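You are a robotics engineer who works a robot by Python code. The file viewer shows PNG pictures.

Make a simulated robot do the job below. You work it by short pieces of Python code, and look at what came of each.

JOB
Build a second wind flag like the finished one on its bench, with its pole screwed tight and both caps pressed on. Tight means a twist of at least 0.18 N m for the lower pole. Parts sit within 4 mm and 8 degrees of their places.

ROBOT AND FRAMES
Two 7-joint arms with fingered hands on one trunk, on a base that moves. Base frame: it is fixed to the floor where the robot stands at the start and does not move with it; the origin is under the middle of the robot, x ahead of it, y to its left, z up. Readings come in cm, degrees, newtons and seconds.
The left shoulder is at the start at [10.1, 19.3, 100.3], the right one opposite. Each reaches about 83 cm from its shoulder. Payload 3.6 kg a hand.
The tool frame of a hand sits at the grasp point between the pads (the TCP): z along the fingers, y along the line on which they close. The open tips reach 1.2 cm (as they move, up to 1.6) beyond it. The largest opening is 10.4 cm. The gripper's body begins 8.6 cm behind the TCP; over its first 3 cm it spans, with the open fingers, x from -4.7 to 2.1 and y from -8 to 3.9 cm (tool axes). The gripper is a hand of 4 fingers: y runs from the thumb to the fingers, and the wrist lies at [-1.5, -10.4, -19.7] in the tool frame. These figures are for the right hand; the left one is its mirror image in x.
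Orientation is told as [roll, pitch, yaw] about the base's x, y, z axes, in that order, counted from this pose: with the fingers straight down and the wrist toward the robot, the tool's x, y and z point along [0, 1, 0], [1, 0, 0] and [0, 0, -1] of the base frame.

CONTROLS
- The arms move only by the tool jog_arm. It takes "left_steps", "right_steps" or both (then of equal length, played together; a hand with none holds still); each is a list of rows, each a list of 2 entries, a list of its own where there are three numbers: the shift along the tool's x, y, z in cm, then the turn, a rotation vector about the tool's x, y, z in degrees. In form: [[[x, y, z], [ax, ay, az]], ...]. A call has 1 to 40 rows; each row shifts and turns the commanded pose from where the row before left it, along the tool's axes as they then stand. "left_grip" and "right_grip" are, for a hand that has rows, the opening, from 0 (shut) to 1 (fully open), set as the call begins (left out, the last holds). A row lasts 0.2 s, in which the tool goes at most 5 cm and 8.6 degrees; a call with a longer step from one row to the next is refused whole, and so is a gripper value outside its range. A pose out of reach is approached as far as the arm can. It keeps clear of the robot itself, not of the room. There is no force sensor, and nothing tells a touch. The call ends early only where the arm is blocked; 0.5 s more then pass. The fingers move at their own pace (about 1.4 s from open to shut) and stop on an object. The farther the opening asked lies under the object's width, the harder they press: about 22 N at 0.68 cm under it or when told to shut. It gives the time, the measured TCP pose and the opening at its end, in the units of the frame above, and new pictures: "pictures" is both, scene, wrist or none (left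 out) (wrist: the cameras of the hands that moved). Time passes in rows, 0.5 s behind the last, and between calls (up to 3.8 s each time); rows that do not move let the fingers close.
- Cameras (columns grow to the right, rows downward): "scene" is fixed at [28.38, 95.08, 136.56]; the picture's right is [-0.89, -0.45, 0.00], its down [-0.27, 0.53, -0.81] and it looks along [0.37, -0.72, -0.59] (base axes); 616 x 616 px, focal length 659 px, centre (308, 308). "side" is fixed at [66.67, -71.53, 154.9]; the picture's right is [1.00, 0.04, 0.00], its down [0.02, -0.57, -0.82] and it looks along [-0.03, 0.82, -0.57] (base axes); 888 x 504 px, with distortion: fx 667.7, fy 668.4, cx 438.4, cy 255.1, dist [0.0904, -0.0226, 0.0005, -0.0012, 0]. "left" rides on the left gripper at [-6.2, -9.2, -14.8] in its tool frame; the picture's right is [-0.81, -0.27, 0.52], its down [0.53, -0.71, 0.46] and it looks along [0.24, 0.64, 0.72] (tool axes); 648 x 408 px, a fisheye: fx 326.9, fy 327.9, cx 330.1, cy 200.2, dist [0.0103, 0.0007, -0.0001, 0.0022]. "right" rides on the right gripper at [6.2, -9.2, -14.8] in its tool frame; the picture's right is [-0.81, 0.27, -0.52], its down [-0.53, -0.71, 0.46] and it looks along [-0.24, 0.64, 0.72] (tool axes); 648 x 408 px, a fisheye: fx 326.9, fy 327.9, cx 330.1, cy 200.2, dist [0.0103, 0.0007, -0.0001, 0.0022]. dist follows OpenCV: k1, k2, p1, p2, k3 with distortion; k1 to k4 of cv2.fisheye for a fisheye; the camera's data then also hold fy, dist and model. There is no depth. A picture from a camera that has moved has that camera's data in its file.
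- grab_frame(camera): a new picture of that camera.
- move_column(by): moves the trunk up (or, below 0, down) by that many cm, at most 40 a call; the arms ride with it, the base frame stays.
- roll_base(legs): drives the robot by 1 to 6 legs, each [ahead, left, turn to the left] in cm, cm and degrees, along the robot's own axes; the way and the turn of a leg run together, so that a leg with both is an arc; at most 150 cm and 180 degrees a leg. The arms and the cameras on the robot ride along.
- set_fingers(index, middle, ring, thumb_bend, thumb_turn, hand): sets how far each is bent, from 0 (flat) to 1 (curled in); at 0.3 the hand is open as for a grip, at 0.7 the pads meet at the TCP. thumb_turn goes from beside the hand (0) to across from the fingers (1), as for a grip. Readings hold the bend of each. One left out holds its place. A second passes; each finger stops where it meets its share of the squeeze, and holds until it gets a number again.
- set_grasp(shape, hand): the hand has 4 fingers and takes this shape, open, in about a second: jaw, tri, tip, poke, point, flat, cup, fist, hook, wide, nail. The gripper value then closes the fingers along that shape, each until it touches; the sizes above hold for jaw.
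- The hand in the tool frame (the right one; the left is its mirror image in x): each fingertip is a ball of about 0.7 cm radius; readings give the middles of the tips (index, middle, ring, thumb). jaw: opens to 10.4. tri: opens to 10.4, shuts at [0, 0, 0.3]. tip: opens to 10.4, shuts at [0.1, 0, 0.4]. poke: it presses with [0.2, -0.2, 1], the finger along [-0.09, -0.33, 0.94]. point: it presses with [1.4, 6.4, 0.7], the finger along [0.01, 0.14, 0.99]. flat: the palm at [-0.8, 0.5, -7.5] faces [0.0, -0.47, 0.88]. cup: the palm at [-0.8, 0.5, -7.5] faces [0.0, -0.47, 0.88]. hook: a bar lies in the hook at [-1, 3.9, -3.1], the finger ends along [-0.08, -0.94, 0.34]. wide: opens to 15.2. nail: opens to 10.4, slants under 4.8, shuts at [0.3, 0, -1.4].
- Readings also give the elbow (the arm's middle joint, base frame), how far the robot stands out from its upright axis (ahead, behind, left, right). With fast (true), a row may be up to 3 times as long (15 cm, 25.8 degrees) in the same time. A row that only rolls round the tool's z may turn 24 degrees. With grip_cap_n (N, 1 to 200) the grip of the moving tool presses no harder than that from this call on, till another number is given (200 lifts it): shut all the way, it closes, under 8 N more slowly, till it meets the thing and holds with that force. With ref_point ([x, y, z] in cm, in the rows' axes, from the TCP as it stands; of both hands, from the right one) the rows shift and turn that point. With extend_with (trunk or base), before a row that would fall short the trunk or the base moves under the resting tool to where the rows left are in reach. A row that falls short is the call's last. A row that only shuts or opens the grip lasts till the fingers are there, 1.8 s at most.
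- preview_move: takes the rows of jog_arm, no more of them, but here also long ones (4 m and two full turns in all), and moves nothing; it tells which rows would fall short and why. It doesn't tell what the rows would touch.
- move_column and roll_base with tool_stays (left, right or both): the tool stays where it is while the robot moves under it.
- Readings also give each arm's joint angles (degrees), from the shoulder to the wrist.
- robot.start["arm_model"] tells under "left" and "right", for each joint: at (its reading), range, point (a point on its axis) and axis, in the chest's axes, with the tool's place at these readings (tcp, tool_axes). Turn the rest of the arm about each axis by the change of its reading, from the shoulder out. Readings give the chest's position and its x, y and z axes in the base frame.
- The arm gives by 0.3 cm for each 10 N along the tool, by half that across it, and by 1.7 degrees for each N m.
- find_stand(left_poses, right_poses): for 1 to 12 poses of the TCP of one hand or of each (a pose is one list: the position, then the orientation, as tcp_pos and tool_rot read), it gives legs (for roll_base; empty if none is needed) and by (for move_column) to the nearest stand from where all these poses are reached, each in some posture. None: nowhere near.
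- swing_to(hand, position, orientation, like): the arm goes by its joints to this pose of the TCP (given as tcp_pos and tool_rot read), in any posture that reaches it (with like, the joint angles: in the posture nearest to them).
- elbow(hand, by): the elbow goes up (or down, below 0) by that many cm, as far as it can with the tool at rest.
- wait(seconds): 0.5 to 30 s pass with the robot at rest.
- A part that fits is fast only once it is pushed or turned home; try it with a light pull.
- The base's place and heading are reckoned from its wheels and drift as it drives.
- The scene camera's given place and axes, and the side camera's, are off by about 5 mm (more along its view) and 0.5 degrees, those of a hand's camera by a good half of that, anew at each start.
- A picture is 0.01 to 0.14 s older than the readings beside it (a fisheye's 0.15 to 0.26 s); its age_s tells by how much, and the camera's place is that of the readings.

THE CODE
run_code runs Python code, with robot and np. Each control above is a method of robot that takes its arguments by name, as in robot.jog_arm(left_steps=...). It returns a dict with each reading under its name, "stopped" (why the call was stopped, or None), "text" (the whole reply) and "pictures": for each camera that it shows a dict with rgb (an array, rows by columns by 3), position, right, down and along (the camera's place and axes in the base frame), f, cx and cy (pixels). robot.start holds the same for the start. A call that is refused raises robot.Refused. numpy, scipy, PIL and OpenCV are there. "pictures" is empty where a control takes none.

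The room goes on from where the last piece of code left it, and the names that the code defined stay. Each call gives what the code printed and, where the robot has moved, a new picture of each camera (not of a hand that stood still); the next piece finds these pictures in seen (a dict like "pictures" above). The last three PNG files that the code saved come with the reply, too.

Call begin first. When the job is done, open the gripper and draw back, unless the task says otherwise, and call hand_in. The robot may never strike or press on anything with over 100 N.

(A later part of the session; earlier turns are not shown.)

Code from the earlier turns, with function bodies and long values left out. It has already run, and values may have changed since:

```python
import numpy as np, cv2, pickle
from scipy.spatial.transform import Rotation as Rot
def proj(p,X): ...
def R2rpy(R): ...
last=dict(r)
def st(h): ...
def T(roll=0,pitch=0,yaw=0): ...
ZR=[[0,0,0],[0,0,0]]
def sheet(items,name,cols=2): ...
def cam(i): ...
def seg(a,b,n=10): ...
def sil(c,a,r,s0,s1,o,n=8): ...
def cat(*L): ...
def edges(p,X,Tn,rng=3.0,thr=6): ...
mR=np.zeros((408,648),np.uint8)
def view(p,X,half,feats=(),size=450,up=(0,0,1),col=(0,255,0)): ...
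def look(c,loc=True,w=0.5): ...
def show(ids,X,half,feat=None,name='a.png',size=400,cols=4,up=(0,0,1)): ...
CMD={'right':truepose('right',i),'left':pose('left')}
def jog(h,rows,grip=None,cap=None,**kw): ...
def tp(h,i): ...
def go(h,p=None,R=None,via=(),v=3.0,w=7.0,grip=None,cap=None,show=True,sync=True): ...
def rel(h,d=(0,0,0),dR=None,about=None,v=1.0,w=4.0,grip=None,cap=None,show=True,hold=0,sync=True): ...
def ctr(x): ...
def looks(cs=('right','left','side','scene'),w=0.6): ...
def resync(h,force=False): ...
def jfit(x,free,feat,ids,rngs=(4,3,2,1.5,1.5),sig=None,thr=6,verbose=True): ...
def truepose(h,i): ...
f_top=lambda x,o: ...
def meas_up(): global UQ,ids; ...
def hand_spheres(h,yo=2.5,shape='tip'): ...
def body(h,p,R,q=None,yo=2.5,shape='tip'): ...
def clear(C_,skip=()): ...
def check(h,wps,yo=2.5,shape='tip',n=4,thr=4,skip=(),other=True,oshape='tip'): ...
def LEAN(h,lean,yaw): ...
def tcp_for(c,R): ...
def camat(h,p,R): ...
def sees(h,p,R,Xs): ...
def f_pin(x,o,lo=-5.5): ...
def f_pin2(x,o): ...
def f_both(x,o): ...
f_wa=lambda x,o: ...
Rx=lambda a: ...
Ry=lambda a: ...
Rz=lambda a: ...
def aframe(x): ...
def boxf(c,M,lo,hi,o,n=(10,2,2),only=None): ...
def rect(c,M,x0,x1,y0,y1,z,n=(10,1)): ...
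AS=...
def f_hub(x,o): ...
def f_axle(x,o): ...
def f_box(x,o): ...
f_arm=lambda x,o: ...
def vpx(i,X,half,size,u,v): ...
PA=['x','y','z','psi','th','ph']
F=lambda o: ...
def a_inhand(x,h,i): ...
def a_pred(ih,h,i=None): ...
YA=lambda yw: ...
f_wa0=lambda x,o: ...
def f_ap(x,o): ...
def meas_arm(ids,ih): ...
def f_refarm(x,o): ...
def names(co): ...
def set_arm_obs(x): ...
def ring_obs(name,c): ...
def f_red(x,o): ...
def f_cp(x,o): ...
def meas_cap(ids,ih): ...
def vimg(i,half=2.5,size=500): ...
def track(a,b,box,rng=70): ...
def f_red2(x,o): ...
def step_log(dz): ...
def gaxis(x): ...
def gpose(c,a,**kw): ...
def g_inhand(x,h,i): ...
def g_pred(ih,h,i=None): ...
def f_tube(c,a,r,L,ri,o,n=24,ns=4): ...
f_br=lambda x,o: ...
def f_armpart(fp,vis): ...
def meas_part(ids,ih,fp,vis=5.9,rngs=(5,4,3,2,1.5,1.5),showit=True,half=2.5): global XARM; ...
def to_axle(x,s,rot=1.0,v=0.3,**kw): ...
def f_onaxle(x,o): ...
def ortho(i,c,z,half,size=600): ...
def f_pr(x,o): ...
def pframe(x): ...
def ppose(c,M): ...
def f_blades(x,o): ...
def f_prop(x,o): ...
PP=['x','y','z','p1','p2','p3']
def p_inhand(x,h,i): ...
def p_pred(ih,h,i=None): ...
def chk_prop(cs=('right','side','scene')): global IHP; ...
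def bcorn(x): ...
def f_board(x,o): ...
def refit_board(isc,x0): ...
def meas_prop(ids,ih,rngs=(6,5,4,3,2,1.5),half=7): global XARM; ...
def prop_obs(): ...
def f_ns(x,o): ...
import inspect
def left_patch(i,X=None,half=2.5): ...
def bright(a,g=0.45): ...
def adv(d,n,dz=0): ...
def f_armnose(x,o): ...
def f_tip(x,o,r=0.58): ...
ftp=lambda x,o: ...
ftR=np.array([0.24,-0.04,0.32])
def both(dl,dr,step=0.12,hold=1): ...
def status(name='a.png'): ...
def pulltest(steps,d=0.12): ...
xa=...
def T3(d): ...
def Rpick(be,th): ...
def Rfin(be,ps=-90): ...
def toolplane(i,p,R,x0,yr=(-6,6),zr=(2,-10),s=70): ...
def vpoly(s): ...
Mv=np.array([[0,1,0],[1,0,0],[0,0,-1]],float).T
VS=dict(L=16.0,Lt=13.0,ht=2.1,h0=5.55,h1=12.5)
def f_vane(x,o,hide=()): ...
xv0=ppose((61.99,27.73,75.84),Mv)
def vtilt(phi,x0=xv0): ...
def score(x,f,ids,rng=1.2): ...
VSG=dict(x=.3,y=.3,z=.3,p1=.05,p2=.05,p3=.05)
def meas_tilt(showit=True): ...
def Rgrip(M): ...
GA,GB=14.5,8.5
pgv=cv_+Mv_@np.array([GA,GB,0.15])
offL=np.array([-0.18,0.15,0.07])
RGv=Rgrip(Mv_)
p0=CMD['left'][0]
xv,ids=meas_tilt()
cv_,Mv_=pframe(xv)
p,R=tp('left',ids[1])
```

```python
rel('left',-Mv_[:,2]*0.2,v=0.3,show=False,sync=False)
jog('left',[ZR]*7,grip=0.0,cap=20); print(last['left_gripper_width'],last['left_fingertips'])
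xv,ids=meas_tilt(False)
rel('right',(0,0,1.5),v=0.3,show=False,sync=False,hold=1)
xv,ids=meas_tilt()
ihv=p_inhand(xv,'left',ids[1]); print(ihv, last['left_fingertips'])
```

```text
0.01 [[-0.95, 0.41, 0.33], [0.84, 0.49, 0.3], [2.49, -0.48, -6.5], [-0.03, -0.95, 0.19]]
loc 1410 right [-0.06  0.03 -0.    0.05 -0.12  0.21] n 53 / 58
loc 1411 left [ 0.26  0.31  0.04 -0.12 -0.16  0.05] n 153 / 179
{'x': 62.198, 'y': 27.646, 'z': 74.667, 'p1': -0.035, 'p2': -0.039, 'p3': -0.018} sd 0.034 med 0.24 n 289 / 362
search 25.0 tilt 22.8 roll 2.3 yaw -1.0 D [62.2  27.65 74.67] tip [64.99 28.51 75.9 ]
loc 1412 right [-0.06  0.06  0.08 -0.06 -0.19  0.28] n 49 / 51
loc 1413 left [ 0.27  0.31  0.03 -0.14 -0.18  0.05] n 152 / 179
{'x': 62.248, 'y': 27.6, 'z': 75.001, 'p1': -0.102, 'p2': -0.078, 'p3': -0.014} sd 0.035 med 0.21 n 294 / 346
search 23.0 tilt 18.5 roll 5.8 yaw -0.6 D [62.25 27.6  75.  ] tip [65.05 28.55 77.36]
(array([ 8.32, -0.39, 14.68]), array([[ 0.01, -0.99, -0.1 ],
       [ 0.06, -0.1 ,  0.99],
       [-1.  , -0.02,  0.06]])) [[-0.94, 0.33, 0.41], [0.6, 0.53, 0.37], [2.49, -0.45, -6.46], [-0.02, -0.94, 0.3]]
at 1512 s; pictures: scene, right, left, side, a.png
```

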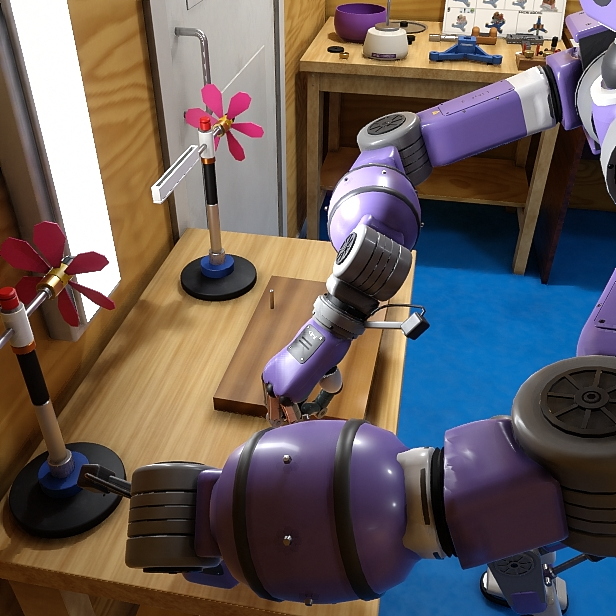

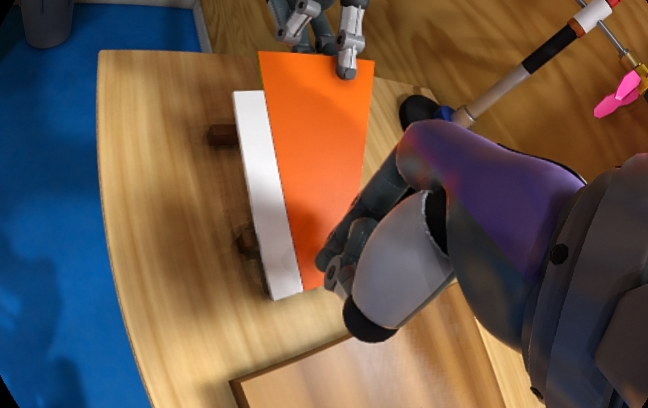

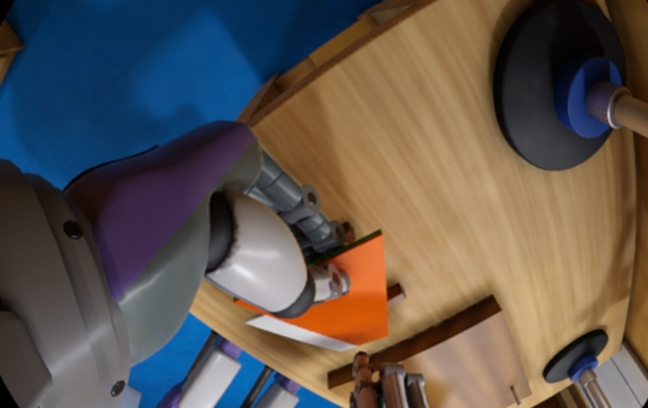

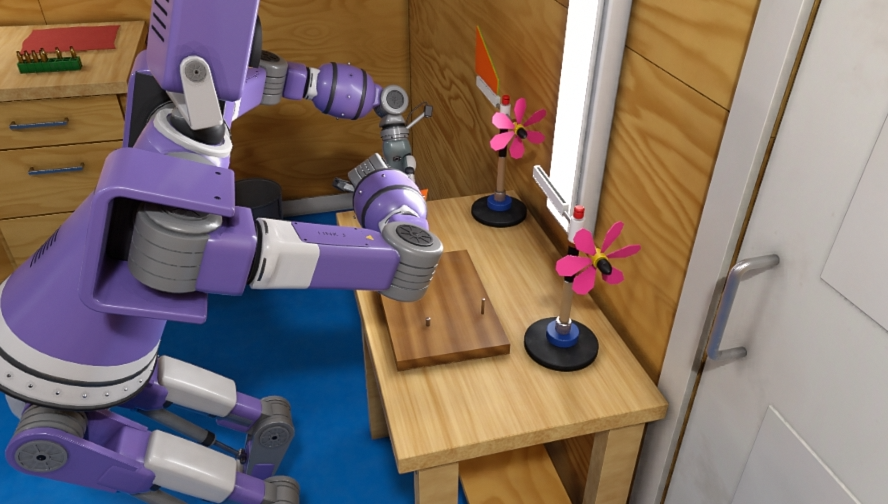

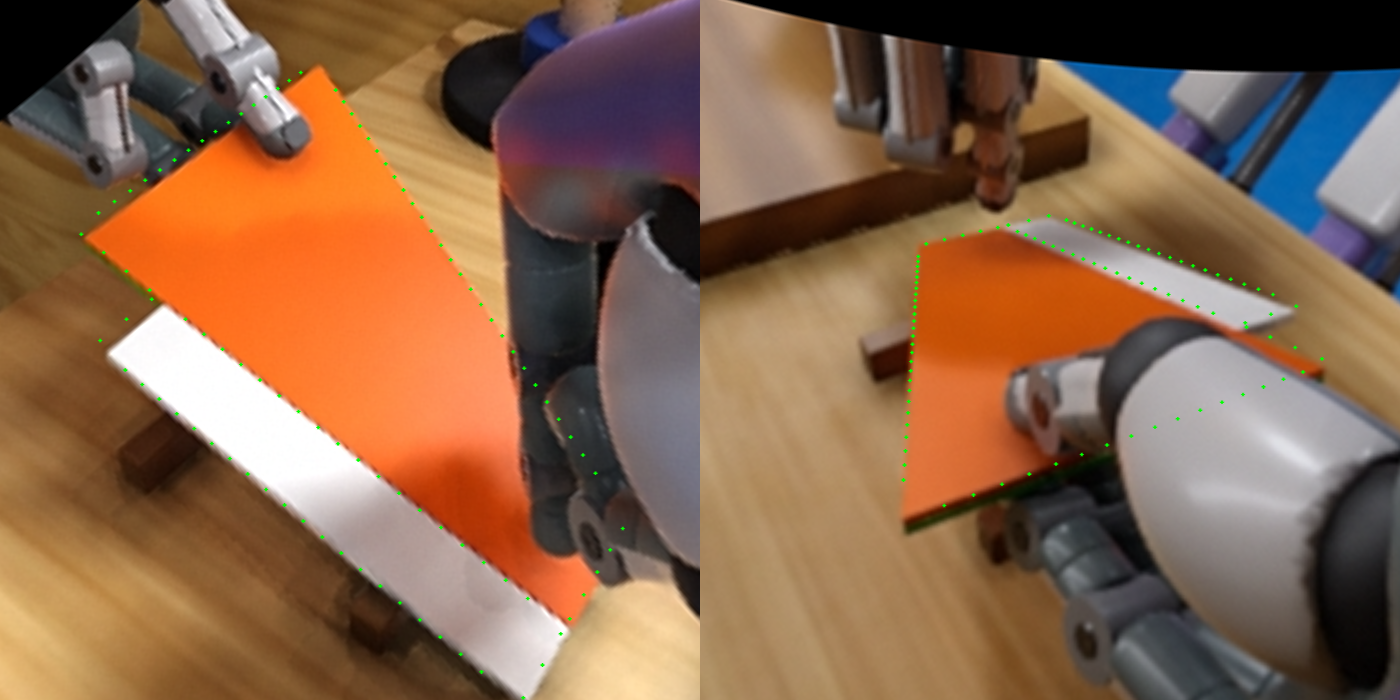

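```python
def refit_v(x,ids,rngs=(8,5,3,2,1.5,1.5),f=f_vane):
    c,M=pframe(x); return jfit(ppose(c,M),PP,f,ids,rngs=rngs,sig=dict(x=.4,y=.4,z=.4,p1=.08,p2=.08,p3=.08))
def ihprint(ih): print('in hand D',ih[0],'rot from nominal',np.degrees(Rot.from_matrix(ih[1]@np.array([[0,-1,0],[0,0,1],[-1,0,0]]).T).as_rotvec()),'TCP in vane',-ih[1].T@ih[0])
xv=refit_v(xv,ids); ihv=p_inhand(xv,'left',ids[1]); ihprint(ihv)
rel('right',(-1,-3.5,6),v=1.5,show=False,sync=False)
rel('left',(0,0,3),v=0.5,show=False,sync=False,hold=1)
ids=looks(('right','left'))
xv=p_pred(ihv,'left',ids[1]); xv=refit_v(xv,ids); xv=refit_v(xv,ids,(3,2,1.5)); ihv=p_inhand(xv,'left',ids[1]); ihprint(ihv); print(last['left_fingertips'])
show(ids,(67.5,36,80),10,lambda o:f_vane(xv,o),name='a.png',size=700,cols=2)
```

```text
{'x': 62.214, 'y': 27.48, 'z': 74.827, 'p1': -0.016, 'p2': -0.009, 'p3': -0.0} sd 0.03 med 0.21 n 306 / 362
in hand D [ 8.36 -0.27 14.84] rot from nominal [ 3.72 -0.91  6.79] TCP in vane [14.72  8.56  0.31]
loc 1414 right [-0.12 -0.02 -0.04 -0.21  0.1   0.2 ] n 67 / 73
loc 1415 left [ 0.42  0.31  0.03 -0.02 -0.14  0.02] n 166 / 199
{'x': 62.381, 'y': 27.278, 'z': 78.119, 'p1': 0.035, 'p2': 0.001, 'p3': -0.012} sd 0.029 med 0.13 n 376 / 417
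{'x': 62.382, 'y': 27.275, 'z': 78.124, 'p1': 0.0, 'p2': -0.0, 'p3': 0.0} sd 0.029 med 0.15 n 375 / 419
in hand D [ 8.15 -0.6  14.85] rot from nominal [ 3.75 -1.52  4.79] TCP in vane [14.67  8.5   0.33]
[[-1.01, 0.35, 0.4], [0.79, 0.51, 0.27], [2.49, -0.45, -6.46], [-0.21, -0.83, 0.18]]
at 1516 s; pictures: scene, right, left, side, a.png
```

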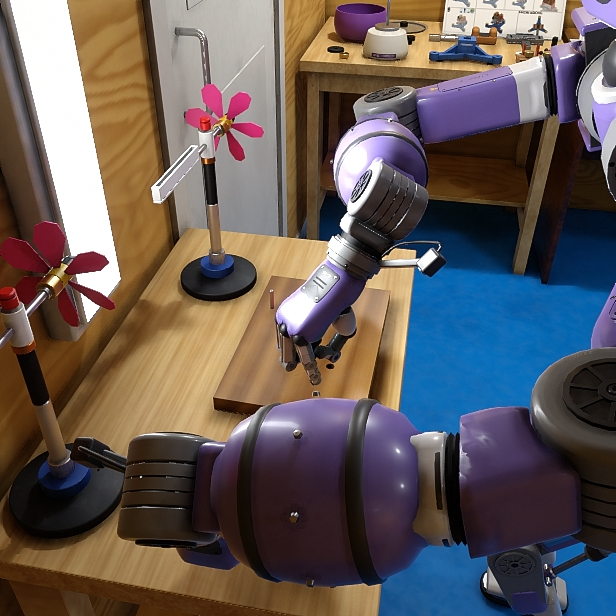

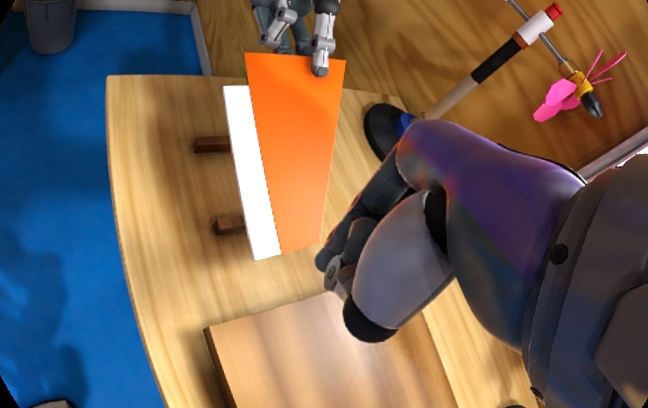

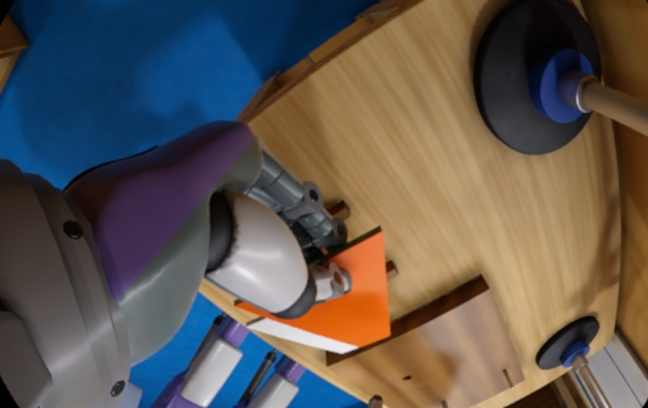

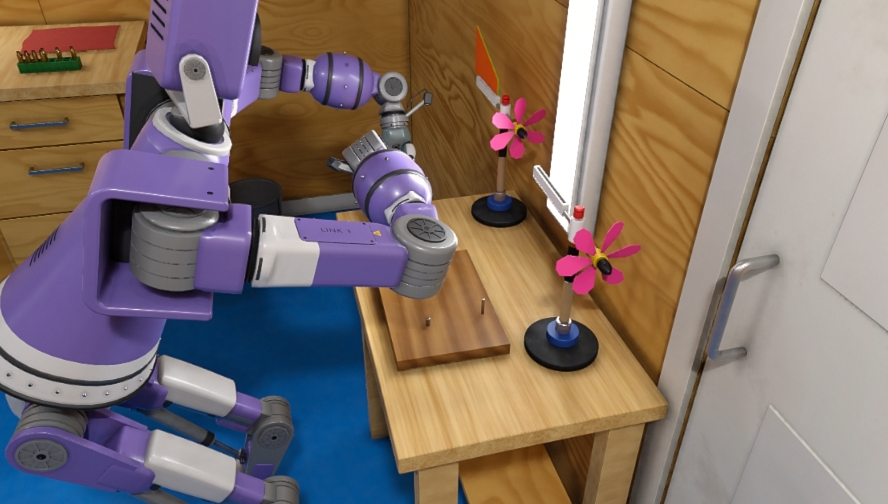

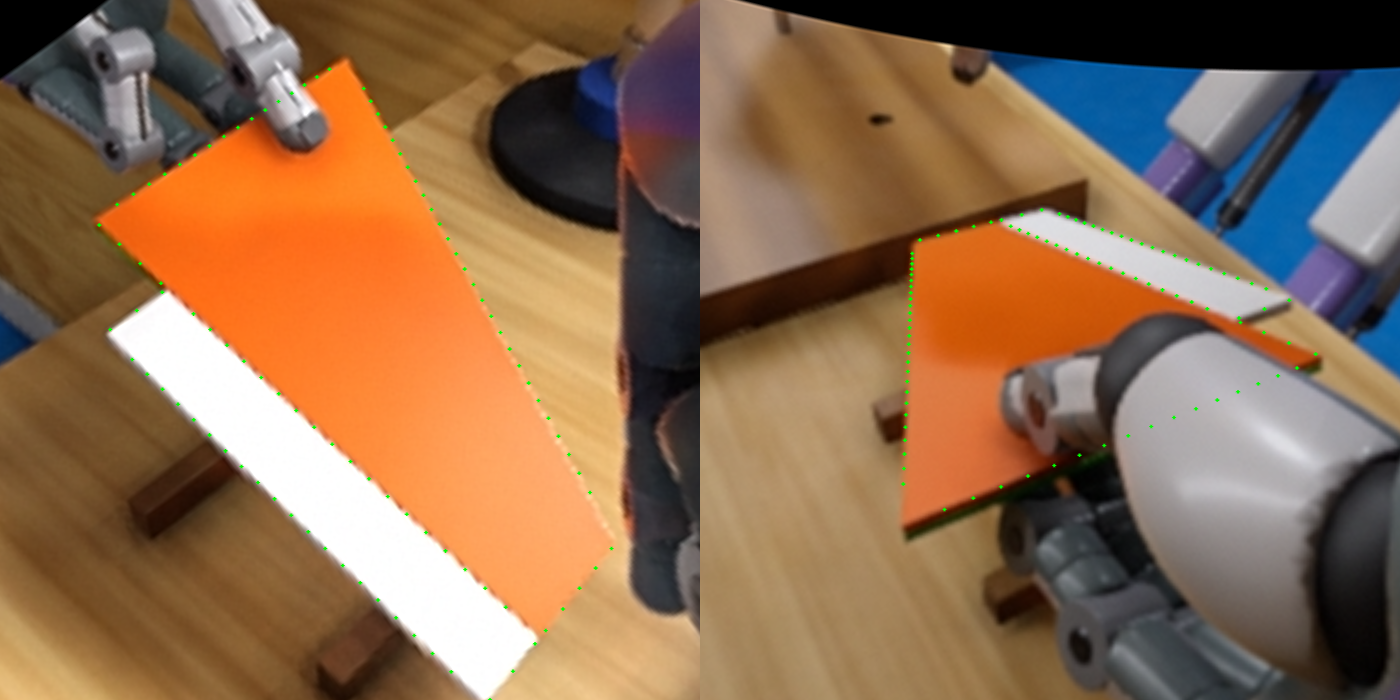

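```python
go('right',(64,-6,90),T(yaw=10,pitch=-10),via=[((64,16,87),T(yaw=40))],v=2.5,w=6)
ids=looks(('right','side','scene'))
xa=jfit(xa,PA,f_armnose,ids,rngs=(5,4,3,2,1.5,1.5),sig=dict(x=.1,y=.1,z=.05,psi=.03,th=.01,ph=.01,sn=.1))
XARM={k:xa[k] for k in PA}; c,M=aframe(XARM); ax=M[:,0].copy(); set_arm_obs(XARM); print(c,np.degrees(xa['psi']),np.degrees(xa['th']))
SD=-5.44   # where the tab's short end belongs along the arm
def vtarget(h,pitch=0.0,ds=0.0,lat=0.0,M=None,c=None):
    "vane pose with its corner D h above the box top; pitch>0 raises the tall end"
    if M is None: c,M=aframe(XARM)
    Mt=np.stack([-M[:,0],M[:,2],np.cross(-M[:,0],M[:,2])],1); Mt=Mt@Rz(pitch)
    D=c+M[:,0]*(SD+ds)+M[:,2]*(AS['bt']+h)-Mt[:,2]*0.15+M[:,1]*lat
    return D,Mt
def tool_for(D,Mt,ih): R=Mt@ih[1].T; return D-R@ih[0],R
pT,RTf=tool_for(*vtarget(2.0),ihv); print(pT,R2rpy(RTf))
pF,_=tool_for(*vtarget(-1.9),ihv)
wl=[((70,41,90),CMD['left'][1]),((72,30,102),Ry(-45)@Rpick(0,10)),((78,17,112),Rz(3)@RTf),(pT,RTf),(pF,RTf)]
check('left',wl,yo=0.7,shape='tri',thr=6,skip=('vane',))
```

```text
right p [63.99  0.13 89.04] rpy [-1.  -7.2 18.1] w 0.02 q [105.5  43.5 -80.8 144.   37.  -90.3  76.9] elb [ 53.41 -33.93 103.5 ]
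  !! off command right [-0.01  6.13 -0.96] [-1.64  2.48  7.95]
loc 1416 right [ 0.01 -0.   -0.21 -0.2  -0.04  0.11] n 160 / 178
{'x': 86.589, 'y': -7.044, 'z': 98.873, 'psi': -1.603, 'th': 0.003, 'ph': 0.014} sd 0.022 med 0.24 n 844 / 1045
[86.59 -7.04 98.87] -91.85362898990734 0.15265518824583638
[ 87.25  13.02 111.02] [-88.22   3.91   1.97]
[70. 41. 90.] q [113.  77. -85.  80. 120. -86.  90.] err 0.00 {}
[ 72.  30. 102.] q [114.  89. -81. 111. 130. -44.  75.] err 0.01 {}
[ 78.  17. 112.] q [113.  71. -76. 114. 120. -11.  61.] err 0.01 {}
[ 87.25  13.02 111.02] q [108.  51. -67.  89. 127. -21.  47.] err 0.01 {'lamp': (3.4, 3), 'rp2': (5.5, 21), 'rp3': (5.5, 21)}
[ 87.31  13.03 107.12] q [101.  50. -63.  89. 128. -21.  40.] err 0.00 {'lamp': (3.3, 3), 'rp2': (3.1, 21), 'rp3': (3.1, 21), 'tail': (4.2, 13), 'rp1': (4.9, 17), 'refaxle': (4.9, 16), 'rp4': (4.7, 21)}
at 1519 s; pictures: scene, right, side
```

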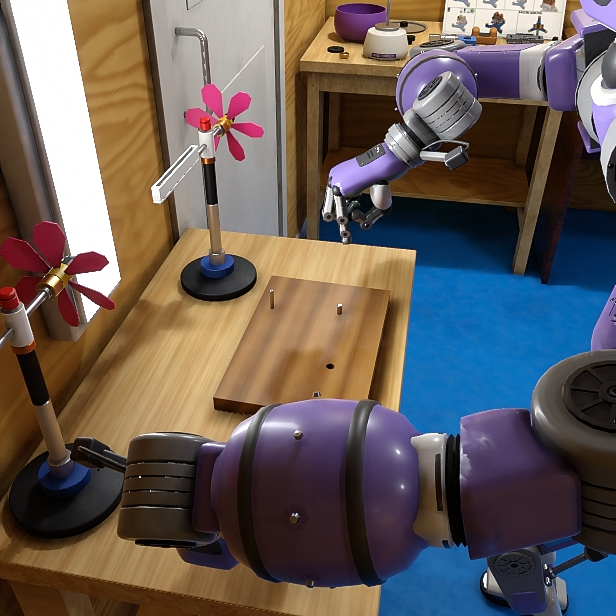

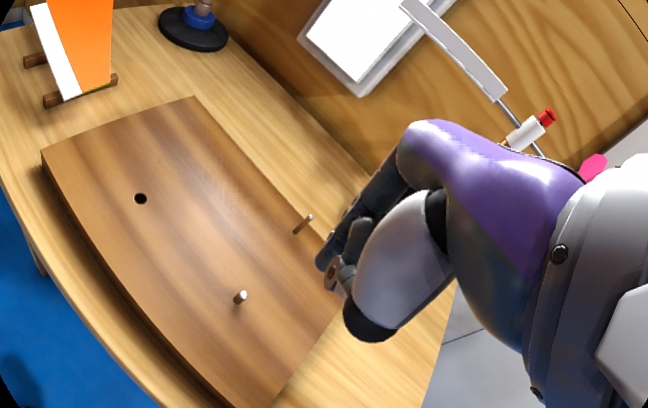

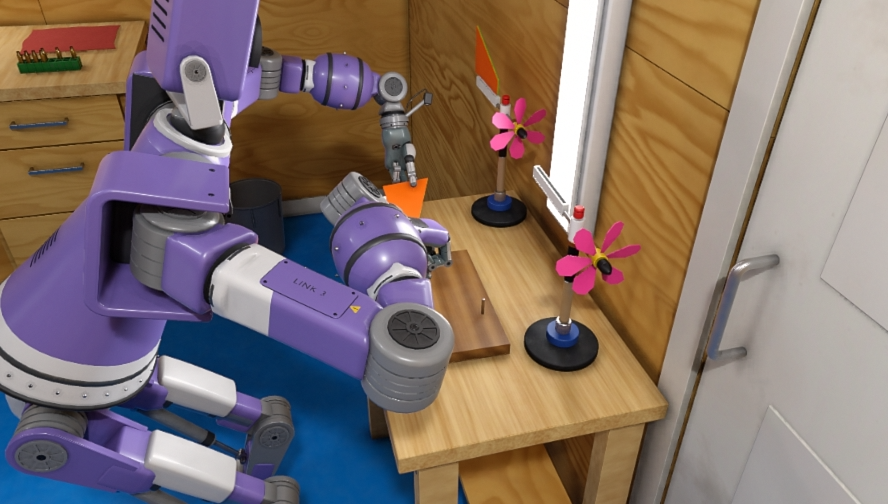

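```python
resync('right',force=True)
SP=[c+ax*s+M[:,2]*z for s,z in ((-5,1.6),(-12,1.6),(-19,1.6),(-5.4,7),(-21,12),(0,0))]
for p_,R_ in [((77,-2,93),T(pitch=-40,yaw=20)),((77,0,94),T(pitch=-50,yaw=20)),((78,0,95),T(pitch=-50,yaw=30)),((77,2,94),T(pitch=-50,yaw=10)),((78,0,94),T(pitch=-50,yaw=40))]:
    print(p_,R2rpy(R_),end=' '); sees('right',np.array(p_,float),R_,SP)
    check('right',[((70,0,91),T(pitch=-20,yaw=20)),(p_,R_)],yo=0.5,thr=6)
```

```text
!! off command right [ 0.01  6.15 -0.95] [-1.71  2.36  7.93]
(77, -2, 93) [  0. -40.  20.] cam [59.  -1.8 98.4] [(399, 163, 'masked', 27.8), (333, 116, 'ok', 28.8), (273, 77, 'ok', 31.4), (431, 109, 'ok', 28.6), (321, -14, 'OUT', 34.5), (435, 214, 'masked', 28.1)]
[70.  0. 91.] q [104.  49. -81. 140.  25. -76.  73.] err 0.92 {}
[77. -2. 93.] q [ 96.  54. -79. 132.  -2. -58.  79.] err 0.00 {}
(77, 0, 94) [  0. -50.  20.] cam [58.4 -0.  96.4] [(397, 199, 'masked', 28.7), (330, 156, 'ok', 29.3), (269, 118, 'ok', 31.5), (424, 146, 'masked', 29.9), (313, 28, 'ok', 35.1), (434, 245, 'masked', 29.2)]
[70.  0. 91.] q [104.  49. -81. 140.  25. -76.  73.] err 0.92 {}
[77.  0. 94.] q [ 91.  51. -80. 132. -20. -59.  86.] err 0.01 {}
(78, 0, 95) [ -0. -50.  30.] cam [59.7 -3.3 97.4] [(408, 217, 'masked', 27.3), (339, 175, 'ok', 28.7), (280, 139, 'ok', 31.6), (436, 161, 'masked', 28.3), (323, 49, 'ok', 35.1), (448, 266, 'masked', 27.2)]
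[70.  0. 91.] q [104.  49. -81. 140.  25. -76.  73.] err 0.92 {}
[78.  0. 95.] q [ 89.  55. -74. 128. -15. -40.  84.] err 0.01 {'tail': (5.0, 10)}
(77, 2, 94) [  0. -50.  10.] cam [58.7  5.2 96.4] [(398, 201, 'masked', 29.3), (332, 156, 'ok', 28.6), (267, 114, 'ok', 29.6), (425, 149, 'masked', 30.4), (314, 18, 'ok', 33.1), (432, 245, 'masked', 30.6)]
[70.  0. 91.] q [104.  49. -81. 140.  25. -76.  73.] err 0.92 {}
[77.  2. 94.] q [ 94.  40. -85. 131. -22. -80.  86.] err 0.01 {}
(78, 0, 94) [  0. -50.  40.] cam [60.5 -6.4 96.4] [(430, 216, 'masked', 26.9), (362, 177, 'masked', 29.1), (306, 145, 'ok', 32.6), (458, 158, 'masked', 28.2), (346, 60, 'ok', 36.5), (472, 265, 'masked', 26.2)]
[70.  0. 91.] q [104.  49. -81. 140.  25. -76.  73.] err 0.92 {}
[78.  0. 94.] q [ 84.  57. -68. 122. -11. -21.  79.] err 0.02 {'tail': (4.8, 10)}
at 1519 s; pictures: none, as the robot has not moved
```

```python
SP=[c+ax*s+M[:,2]*z for s,z in ((-4,0),(-4,3),(-12,1.6),(-20,0),(-20,4),(-5.0,8))]
res=[]; q0=np.array(last['right_joint angles'],float)
import itertools
for u_,v_,z_,pt,yw,rl in itertools.product((76,79),(-9,-6,-3,0),(89,92,95),(-30,-40,-50),(-20,-10,0,10,20),(-15,0,15)):
    p_=np.array([u_,v_,z_],float); R_=T(roll=rl,pitch=pt,yaw=yw); cm=camat('right',p_,R_); uv=np.atleast_2d(proj(cm,np.array(SP)))
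    if not np.all((uv[:,0]>20)&(uv[:,0]<628)&(uv[:,1]>15)&(uv[:,1]<395)): continue
    if mR[uv[:,1].astype(int),uv[:,0].astype(int)].any(): continue
    d=SP[2]-cm['position']; el=np.degrees(np.arctan2(-d[2],d[0]))
    if abs(el)>15: continue
    res.append((np.linalg.norm(d),el,p_,(rl,pt,yw)))
res.sort(key=lambda r:r[0]); print(len(res))
for r in res[:14]:
    R_=T(roll=r[3][0],pitch=r[3][1],yaw=r[3][2]); print(round(r[0],1),round(r[1]),r[3],end=' '); check('right',[(r[2],R_)],yo=0.5,thr=5)
```

```text
153
22.7 9 (15, -30, -20) [79. -3. 95.] q [104.  38. -79. 127.   9. -97.  98.] err 0.23 {'tail': (4.5, 9)}
22.9 9 (15, -30, -20) [79. -6. 95.] q [103.  44. -77. 130.  10. -93.  97.] err 0.47 {'pole': (4.7, 9), 'tail': (4.5, 9), 'mp3': (4.6, 10), 'mp4': (4.6, 10)}
23.5 -8 (0, -50, -20) [79.  0. 95.] q [  92.   21.  -80.  118.  -28. -112.   79.] err 0.45 {}
23.7 2 (15, -40, -20) [79. -3. 95.] q [101.  38. -84. 129.  -6. -98.  98.] err 0.73 {}
23.9 2 (15, -40, -20) [79. -6. 95.] q [100.  44. -82. 131.  -6. -94.  98.] err 0.97 {'mp3': (4.9, 10), 'mp4': (4.9, 10)}
24.0 9 (15, -30, -10) [79. -3. 95.] q [102.  45. -76. 129.  11. -83.  92.] err 0.22 {'pole': (4.4, 10), 'axle': (4.8, 10), 'tail': (4.2, 9)}
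24.3 -7 (0, -50, -10) [79. -3. 95.] q [ 104.   35.  -92.  127.  -17. -103.   92.] err 0.95 {}
24.4 2 (15, -40, -20) [79. -9. 95.] q [ 99.  50. -80. 133.  -5. -89.  98.] err 1.20 {'mp3': (2.2, 10), 'mp4': (2.2, 10), 'mp5': (4.3, 10)}
24.5 9 (15, -30, -10) [79. -6. 95.] q [101.  51. -75. 131.  12. -78.  91.] err 0.44 {'pole': (4.3, 9), 'axle': (4.7, 9), 'tail': (4.2, 9), 'mp3': (4.2, 15), 'mp4': (4.2, 15)}
24.6 -6 (15, -50, -20) [79. -3. 95.] q [ 99.  37. -89. 128. -21. -98.  99.] err 1.19 {}
24.7 -6 (15, -50, -20) [79. -6. 95.] q [ 97.  43. -87. 130. -21. -94.  99.] err 1.44 {}
25.0 2 (15, -40, -10) [79. -3. 95.] q [ 98.  45. -80. 131.  -5. -83.  95.] err 0.75 {'pole': (4.9, 10), 'tail': (4.7, 9)}
25.0 -13 (15, -50, -20) [79. -3. 92.] q [ 95.  37. -91. 125. -25. -97. 101.] err 1.07 {}
25.1 -5 (15, -40, -10) [79. -3. 92.] q [ 95.  45. -82. 129. -10. -81.  97.] err 0.64 {'pole': (4.9, 10)}
at 1519 s; pictures: none, as the robot has not moved
```

```python
go('left',wl[1][0],wl[1][1],via=wl[:1],v=1.5,w=4); print(last['left_fingertips'])
go('left',wl[2][0],wl[2][1],v=1.5,w=4)
i=look('left'); xv=refit_v(p_pred(ihv,'left',i),[i]); ihv=p_inhand(xv,'left',i); ihprint(ihv)
show([i],ctr(xv)+pframe(xv)[1]@np.array([8,5,0]),11,lambda o:f_vane(xv,o),name='b.png',size=700,cols=1)
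ROB=T(roll=15,pitch=-30,yaw=-15)
sees('right',np.array([77.5,-3,94]),ROB,SP); check('right',[((72,0,90),T(pitch=-15,yaw=10)),((77.5,-3,94),ROB)],yo=0.5,thr=5)
```

```text
left p [ 71.75  30.28 101.95] rpy [-79.9  43.6  14.6] w 0.01 q [110.2  89.8 -77.7 111.  130.3 -42.9  74.6] elb [ 32.97  55.29 110.5 ]
[[-0.79, 0.5, 0.39], [0.82, 0.39, 0.27], [2.49, -0.45, -6.46], [-0.21, -0.83, 0.18]]
left p [ 77.8   17.22 111.93] rpy [-88.1   3.5   5.3] w 0.01 q [110.3  71.5 -72.  114.3 115.9 -12.3  65. ] elb [ 42.5   52.88 107.88]
loc 1419 left [ 0.07  0.05  0.04 -0.21  0.3  -0.13] n 79 / 80
{'x': 77.148, 'y': 2.506, 'z': 103.339, 'p1': 0.002, 'p2': -0.061, 'p3': 0.009} sd 0.109 med 0.13 n 116 / 121
in hand D [ 8.47 -1.3  14.77] rot from nominal [ 7.21 -0.84  4.76] TCP in vane [14.74  8.63  0.16]
cam [ 62.4   3.4 103.2] [(336, 140, 'ok', 25.5), (352, 105, 'ok', 25.1), (246, 83, 'ok', 24.7), (144, 71, 'ok', 26.9), (160, 21, 'ok', 26.5), (368, 40, 'ok', 25.1)]
[72.  0. 90.] q [106.  41. -80. 133.  29. -87.  78.] err 0.12 {}
[77.5 -3.  94. ] q [102.  42. -78. 131.   8. -92.  96.] err 0.00 {}
at 1527 s; pictures: scene, left, side, b.png
```

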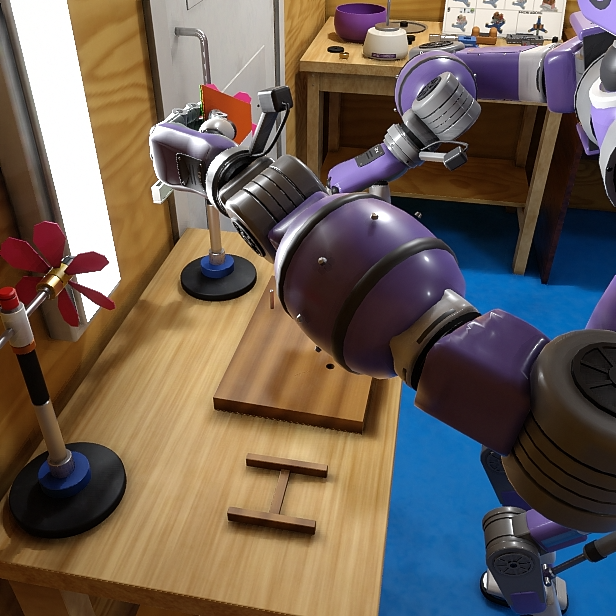

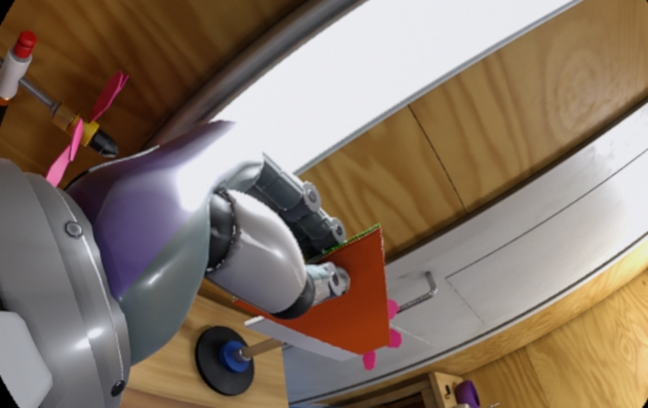

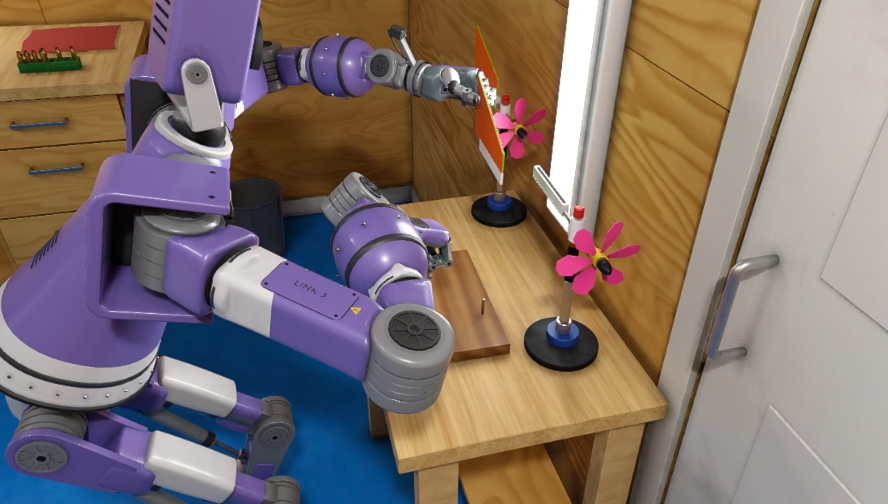

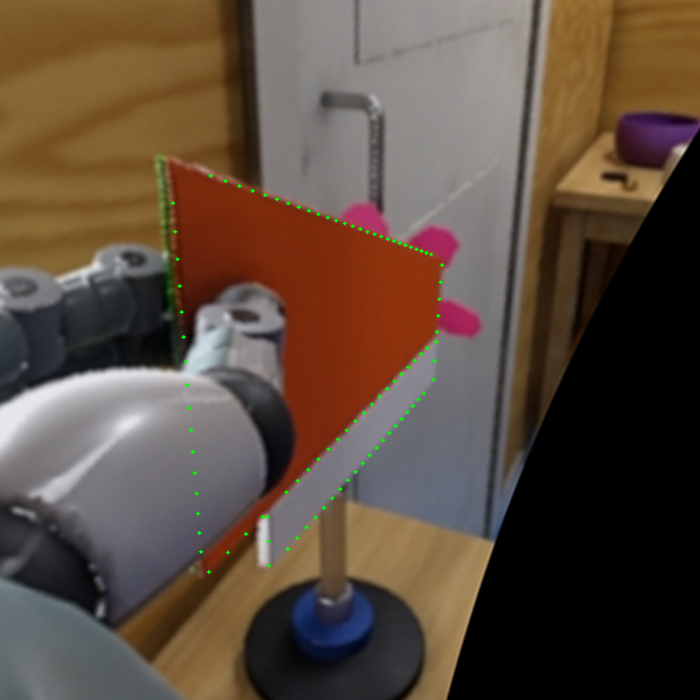

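```python
pT,RTf=tool_for(*vtarget(2.2),ihv); print(pT,R2rpy(RTf))
check('left',[(pT,RTf),(pT-np.array([0,0,4.2]),RTf)],yo=0.7,shape='tri',thr=5,skip=('vane',))
go('left',pT,RTf,v=1.0,w=3)
go('right',(77.5,-3,94),ROB,via=[((72,0,90),T(pitch=-15,yaw=10))],v=1.5,w=4)
def f_vs(hide=(),boxhide=False):
    def f(x,o):
        xa_={k:x['a_'+k] for k in PA}; c,M=aframe(xa_); a=M[:,0]
        return cat(f_vane(x,o,hide),f_box(xa_,o),sil(c,M[:,2],1.108,-1.9,1.9,o,6),sil(c,a,AS['rr'],1.8,AS['c0']-.4,o,6),sil(c,a,AS['rr'],-4.6,-1.4,o,6))
    return f
def meas_v(hide=(),rngs=(5,4,3,2,1.5,1.5),showit=True,ids=None,half=9.5):
    global XARM,ihv
    if ids is None: ids=looks()
    x=p_pred(ihv,'left',ids[1]); x.update({'a_'+k:XARM[k] for k in PA}); f=f_vs(hide)
    x=jfit(x,PP+['a_'+k for k in PA],f,ids,rngs=rngs,sig=dict(x=.3,y=.3,z=.3,p1=.04,p2=.04,p3=.04,a_x=.1,a_y=.1,a_z=.05,a_psi=.03,a_th=.01,a_ph=.015),verbose=False)
    XARM={k:x['a_'+k] for k in PA}; c,M=aframe(XARM); cv,Mv=pframe(x); ihv=p_inhand(x,'left',ids[1])
    Dm=M.T@(cv+Mv[:,2]*.15-c); Em=M.T@(cv+Mv[:,2]*.15+Mv[:,0]*VS['Lt']-c)
    print('arm',c.round(2),'psi %.2f th %.2f ph %.2f'%tuple(np.degrees([XARM['psi'],XARM['th'],XARM['ph']])))
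    print('D: s %.2f lat %.2f h %.2f | E: s %.2f lat %.2f h %.2f | roll %.1f'%(Dm[0],Dm[1],Dm[2]-AS['bt'],Em[0],Em[1],Em[2]-AS['bt'],np.degrees(np.arcsin((M.T@Mv[:,1])[1]))))
    ihprint(ihv); tp('left',ids[1])
    if showit: show(ids,c+M@np.array([-12.5,0,4]),half,lambda o:f(x,o),name='a.png',size=800,cols=2)
    return x,ids
x,ids=meas_v()
```

```text
[ 87.07  13.09 111.34] [-88.81   3.86   5.41]
[ 87.07  13.09 111.34] q [110.  52. -70.  93. 117. -16.  59.] err 0.01 {'lamp': (3.9, 12)}
[ 87.07  13.09 107.14] q [102.  52. -66.  93. 119. -15.  51.] err 0.00 {'lamp': (3.9, 12), 'rp2': (4.1, 21), 'rp3': (4.1, 21), 'tail': (4.2, 13), 'refaxle': (4.9, 16)}
left p [ 87.12  13.51 111.13] rpy [-88.1   3.5   5.7] w 0.01 q [112.7  53.8 -72.8  94.2 117.9 -15.4  58.8] elb [ 51.    47.91 106.58]
right p [77.66 -3.08 93.88] rpy [ 15.1 -29.9 -15.1] w 0.02 q [101.8  41.8 -77.3 131.3   8.5 -92.2  95.3] elb [ 53.9  -32.93 101.13]
loc 1420 right [ 0.03  0.02  0.08 -0.2   0.27 -0.  ] n 61 / 64
loc 1421 left [ 0.08  0.08  0.01 -0.19  0.19 -0.23] n 33 / 33
arm [86.58 -7.04 98.88] psi -92.22 th -0.38 ph 0.33
D: s -5.66 lat -0.58 h 1.75 | E: s -18.65 lat -0.68 h 2.21 | roll 1.3
in hand D [ 8.83 -1.54 14.72] rot from nominal [7.11 0.22 2.87] TCP in vane [14.86  8.74  0.14]
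left true [ 86.79  13.25 111.34] [-88.28   3.65   5.46] true-cmd [-0.28  0.16 -0.01] [ 0.55 -0.16  0.01]
at 1533 s; pictures: scene, right, left, side, a.png
```

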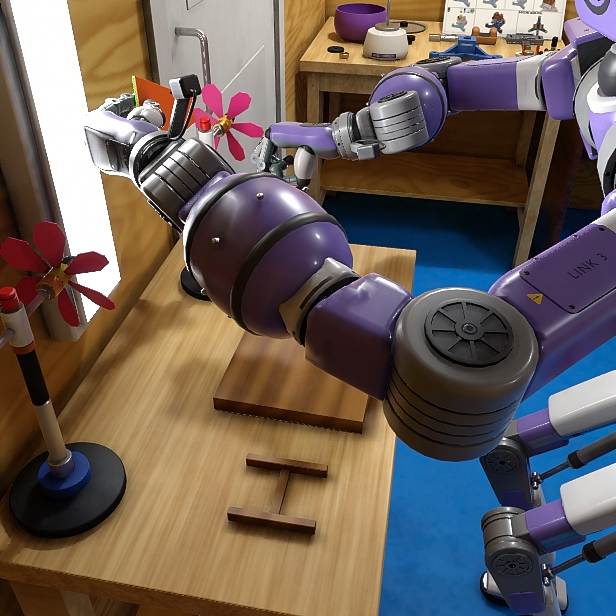

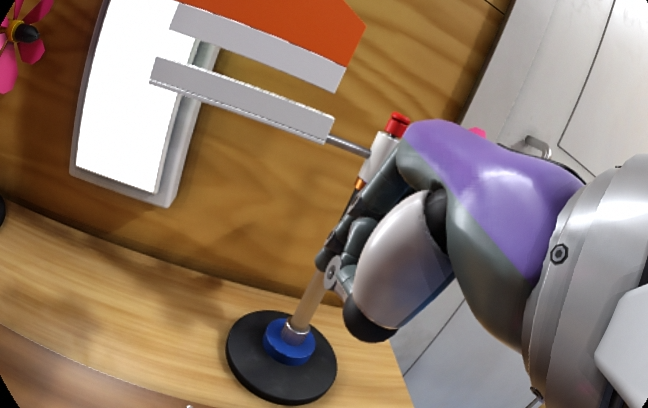

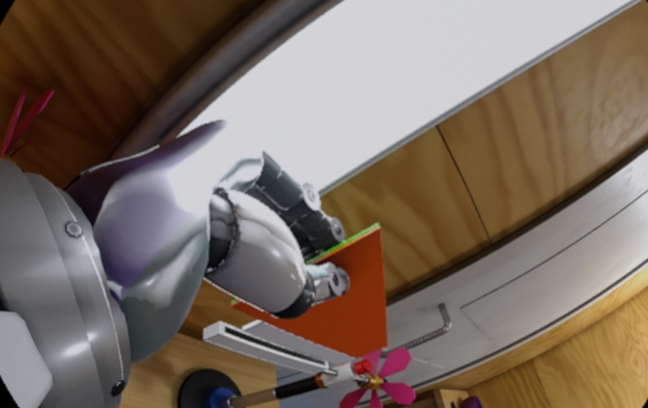

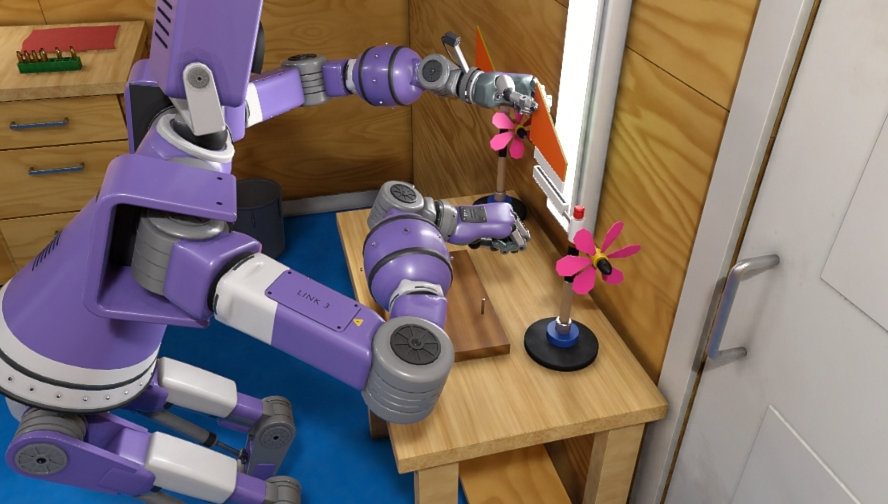

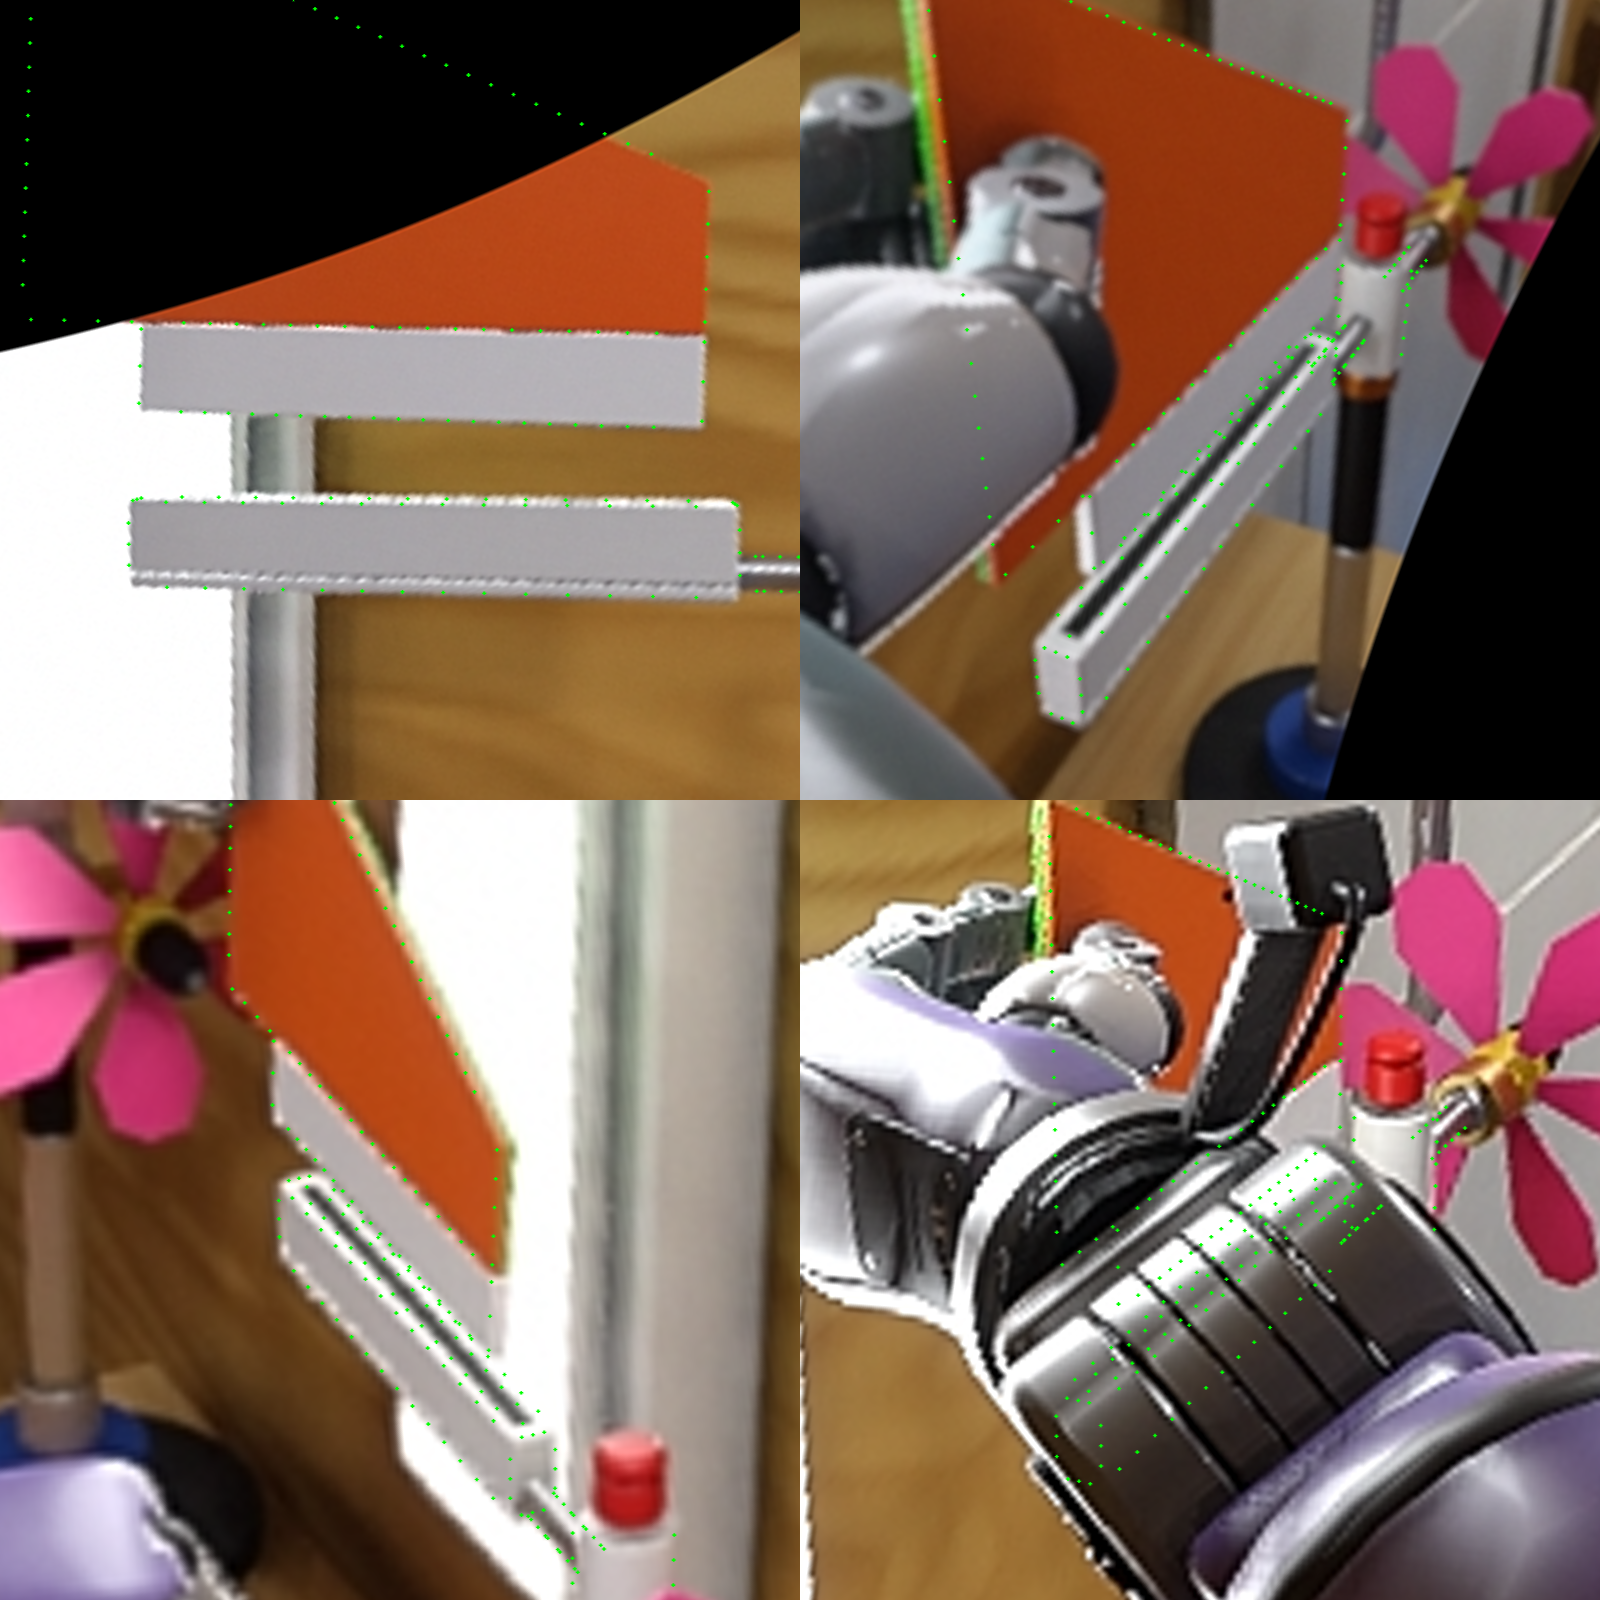

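```python
TH=0.19
def vtarget(h,pitch=0.0,ds=0.0,lat=0.0):
    c,M=aframe(XARM)
    Mt=np.stack([-M[:,0],M[:,2],np.cross(-M[:,0],M[:,2])],1); Mt=Mt@Rz(pitch)
    return c+M[:,0]*(SD+ds)+M[:,2]*(AS['bt']+h)-Mt[:,2]*TH+M[:,1]*lat,Mt
def vmove(x,h,pitch,ds=0.0,lat=0.0,v=0.4,w=1.5,rot=1.0):
    cv,Mv=pframe(x); D,Mt=vtarget(h,pitch,ds,lat); dR=Rot.from_rotvec(rot*Rot.from_matrix(Mt@Mv.T).as_rotvec()).as_matrix()
    rel('left',D-cv,dR,about=cv,v=v,w=w,show=False,sync=False)
src=inspect.getsource(meas_v).replace('*.15','*TH'); exec(src)
def closeups(ids,x,name='b.png',f=None,half=1.6,size=420):
    c,M=aframe(XARM); L=[]
    for s in (-6.0,-18.2):
        for i in ids[:3]: L.append(view(cam(i),c+M@np.array([s,0,1.8]),half,[] if f is None else [lambda o:f(x,o)],size)['ov'])
    sheet(L,name,3)
vmove(x,0.45,3.0,ds=-0.3)
x,ids=meas_v(showit=False)
closeups(ids,x,f=f_vs(),size=520)
```

```text
loc 1424 right [ 0.04  0.02  0.08 -0.18  0.25 -0.02] n 63 / 65
loc 1425 left [ 0.09  0.07 -0.   -0.21  0.23 -0.27] n 29 / 30
arm [86.6  -7.02 98.88] psi -92.09 th -0.44 ph 0.31
D: s -5.45 lat 0.25 h 0.92 | E: s -18.44 lat 0.11 h 1.25 | roll -0.8
in hand D [ 8.55 -1.29 14.89] rot from nominal [ 6.38 -0.84  3.51] TCP in vane [14.84  8.73  0.16]
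left true [ 87.23  13.12 110.33] [-88.09   2.24   5.  ] true-cmd [-0.29  0.13  0.03] [-0.07 -0.2   0.02]
at 1535 s; pictures: scene, left, side, b.png
```

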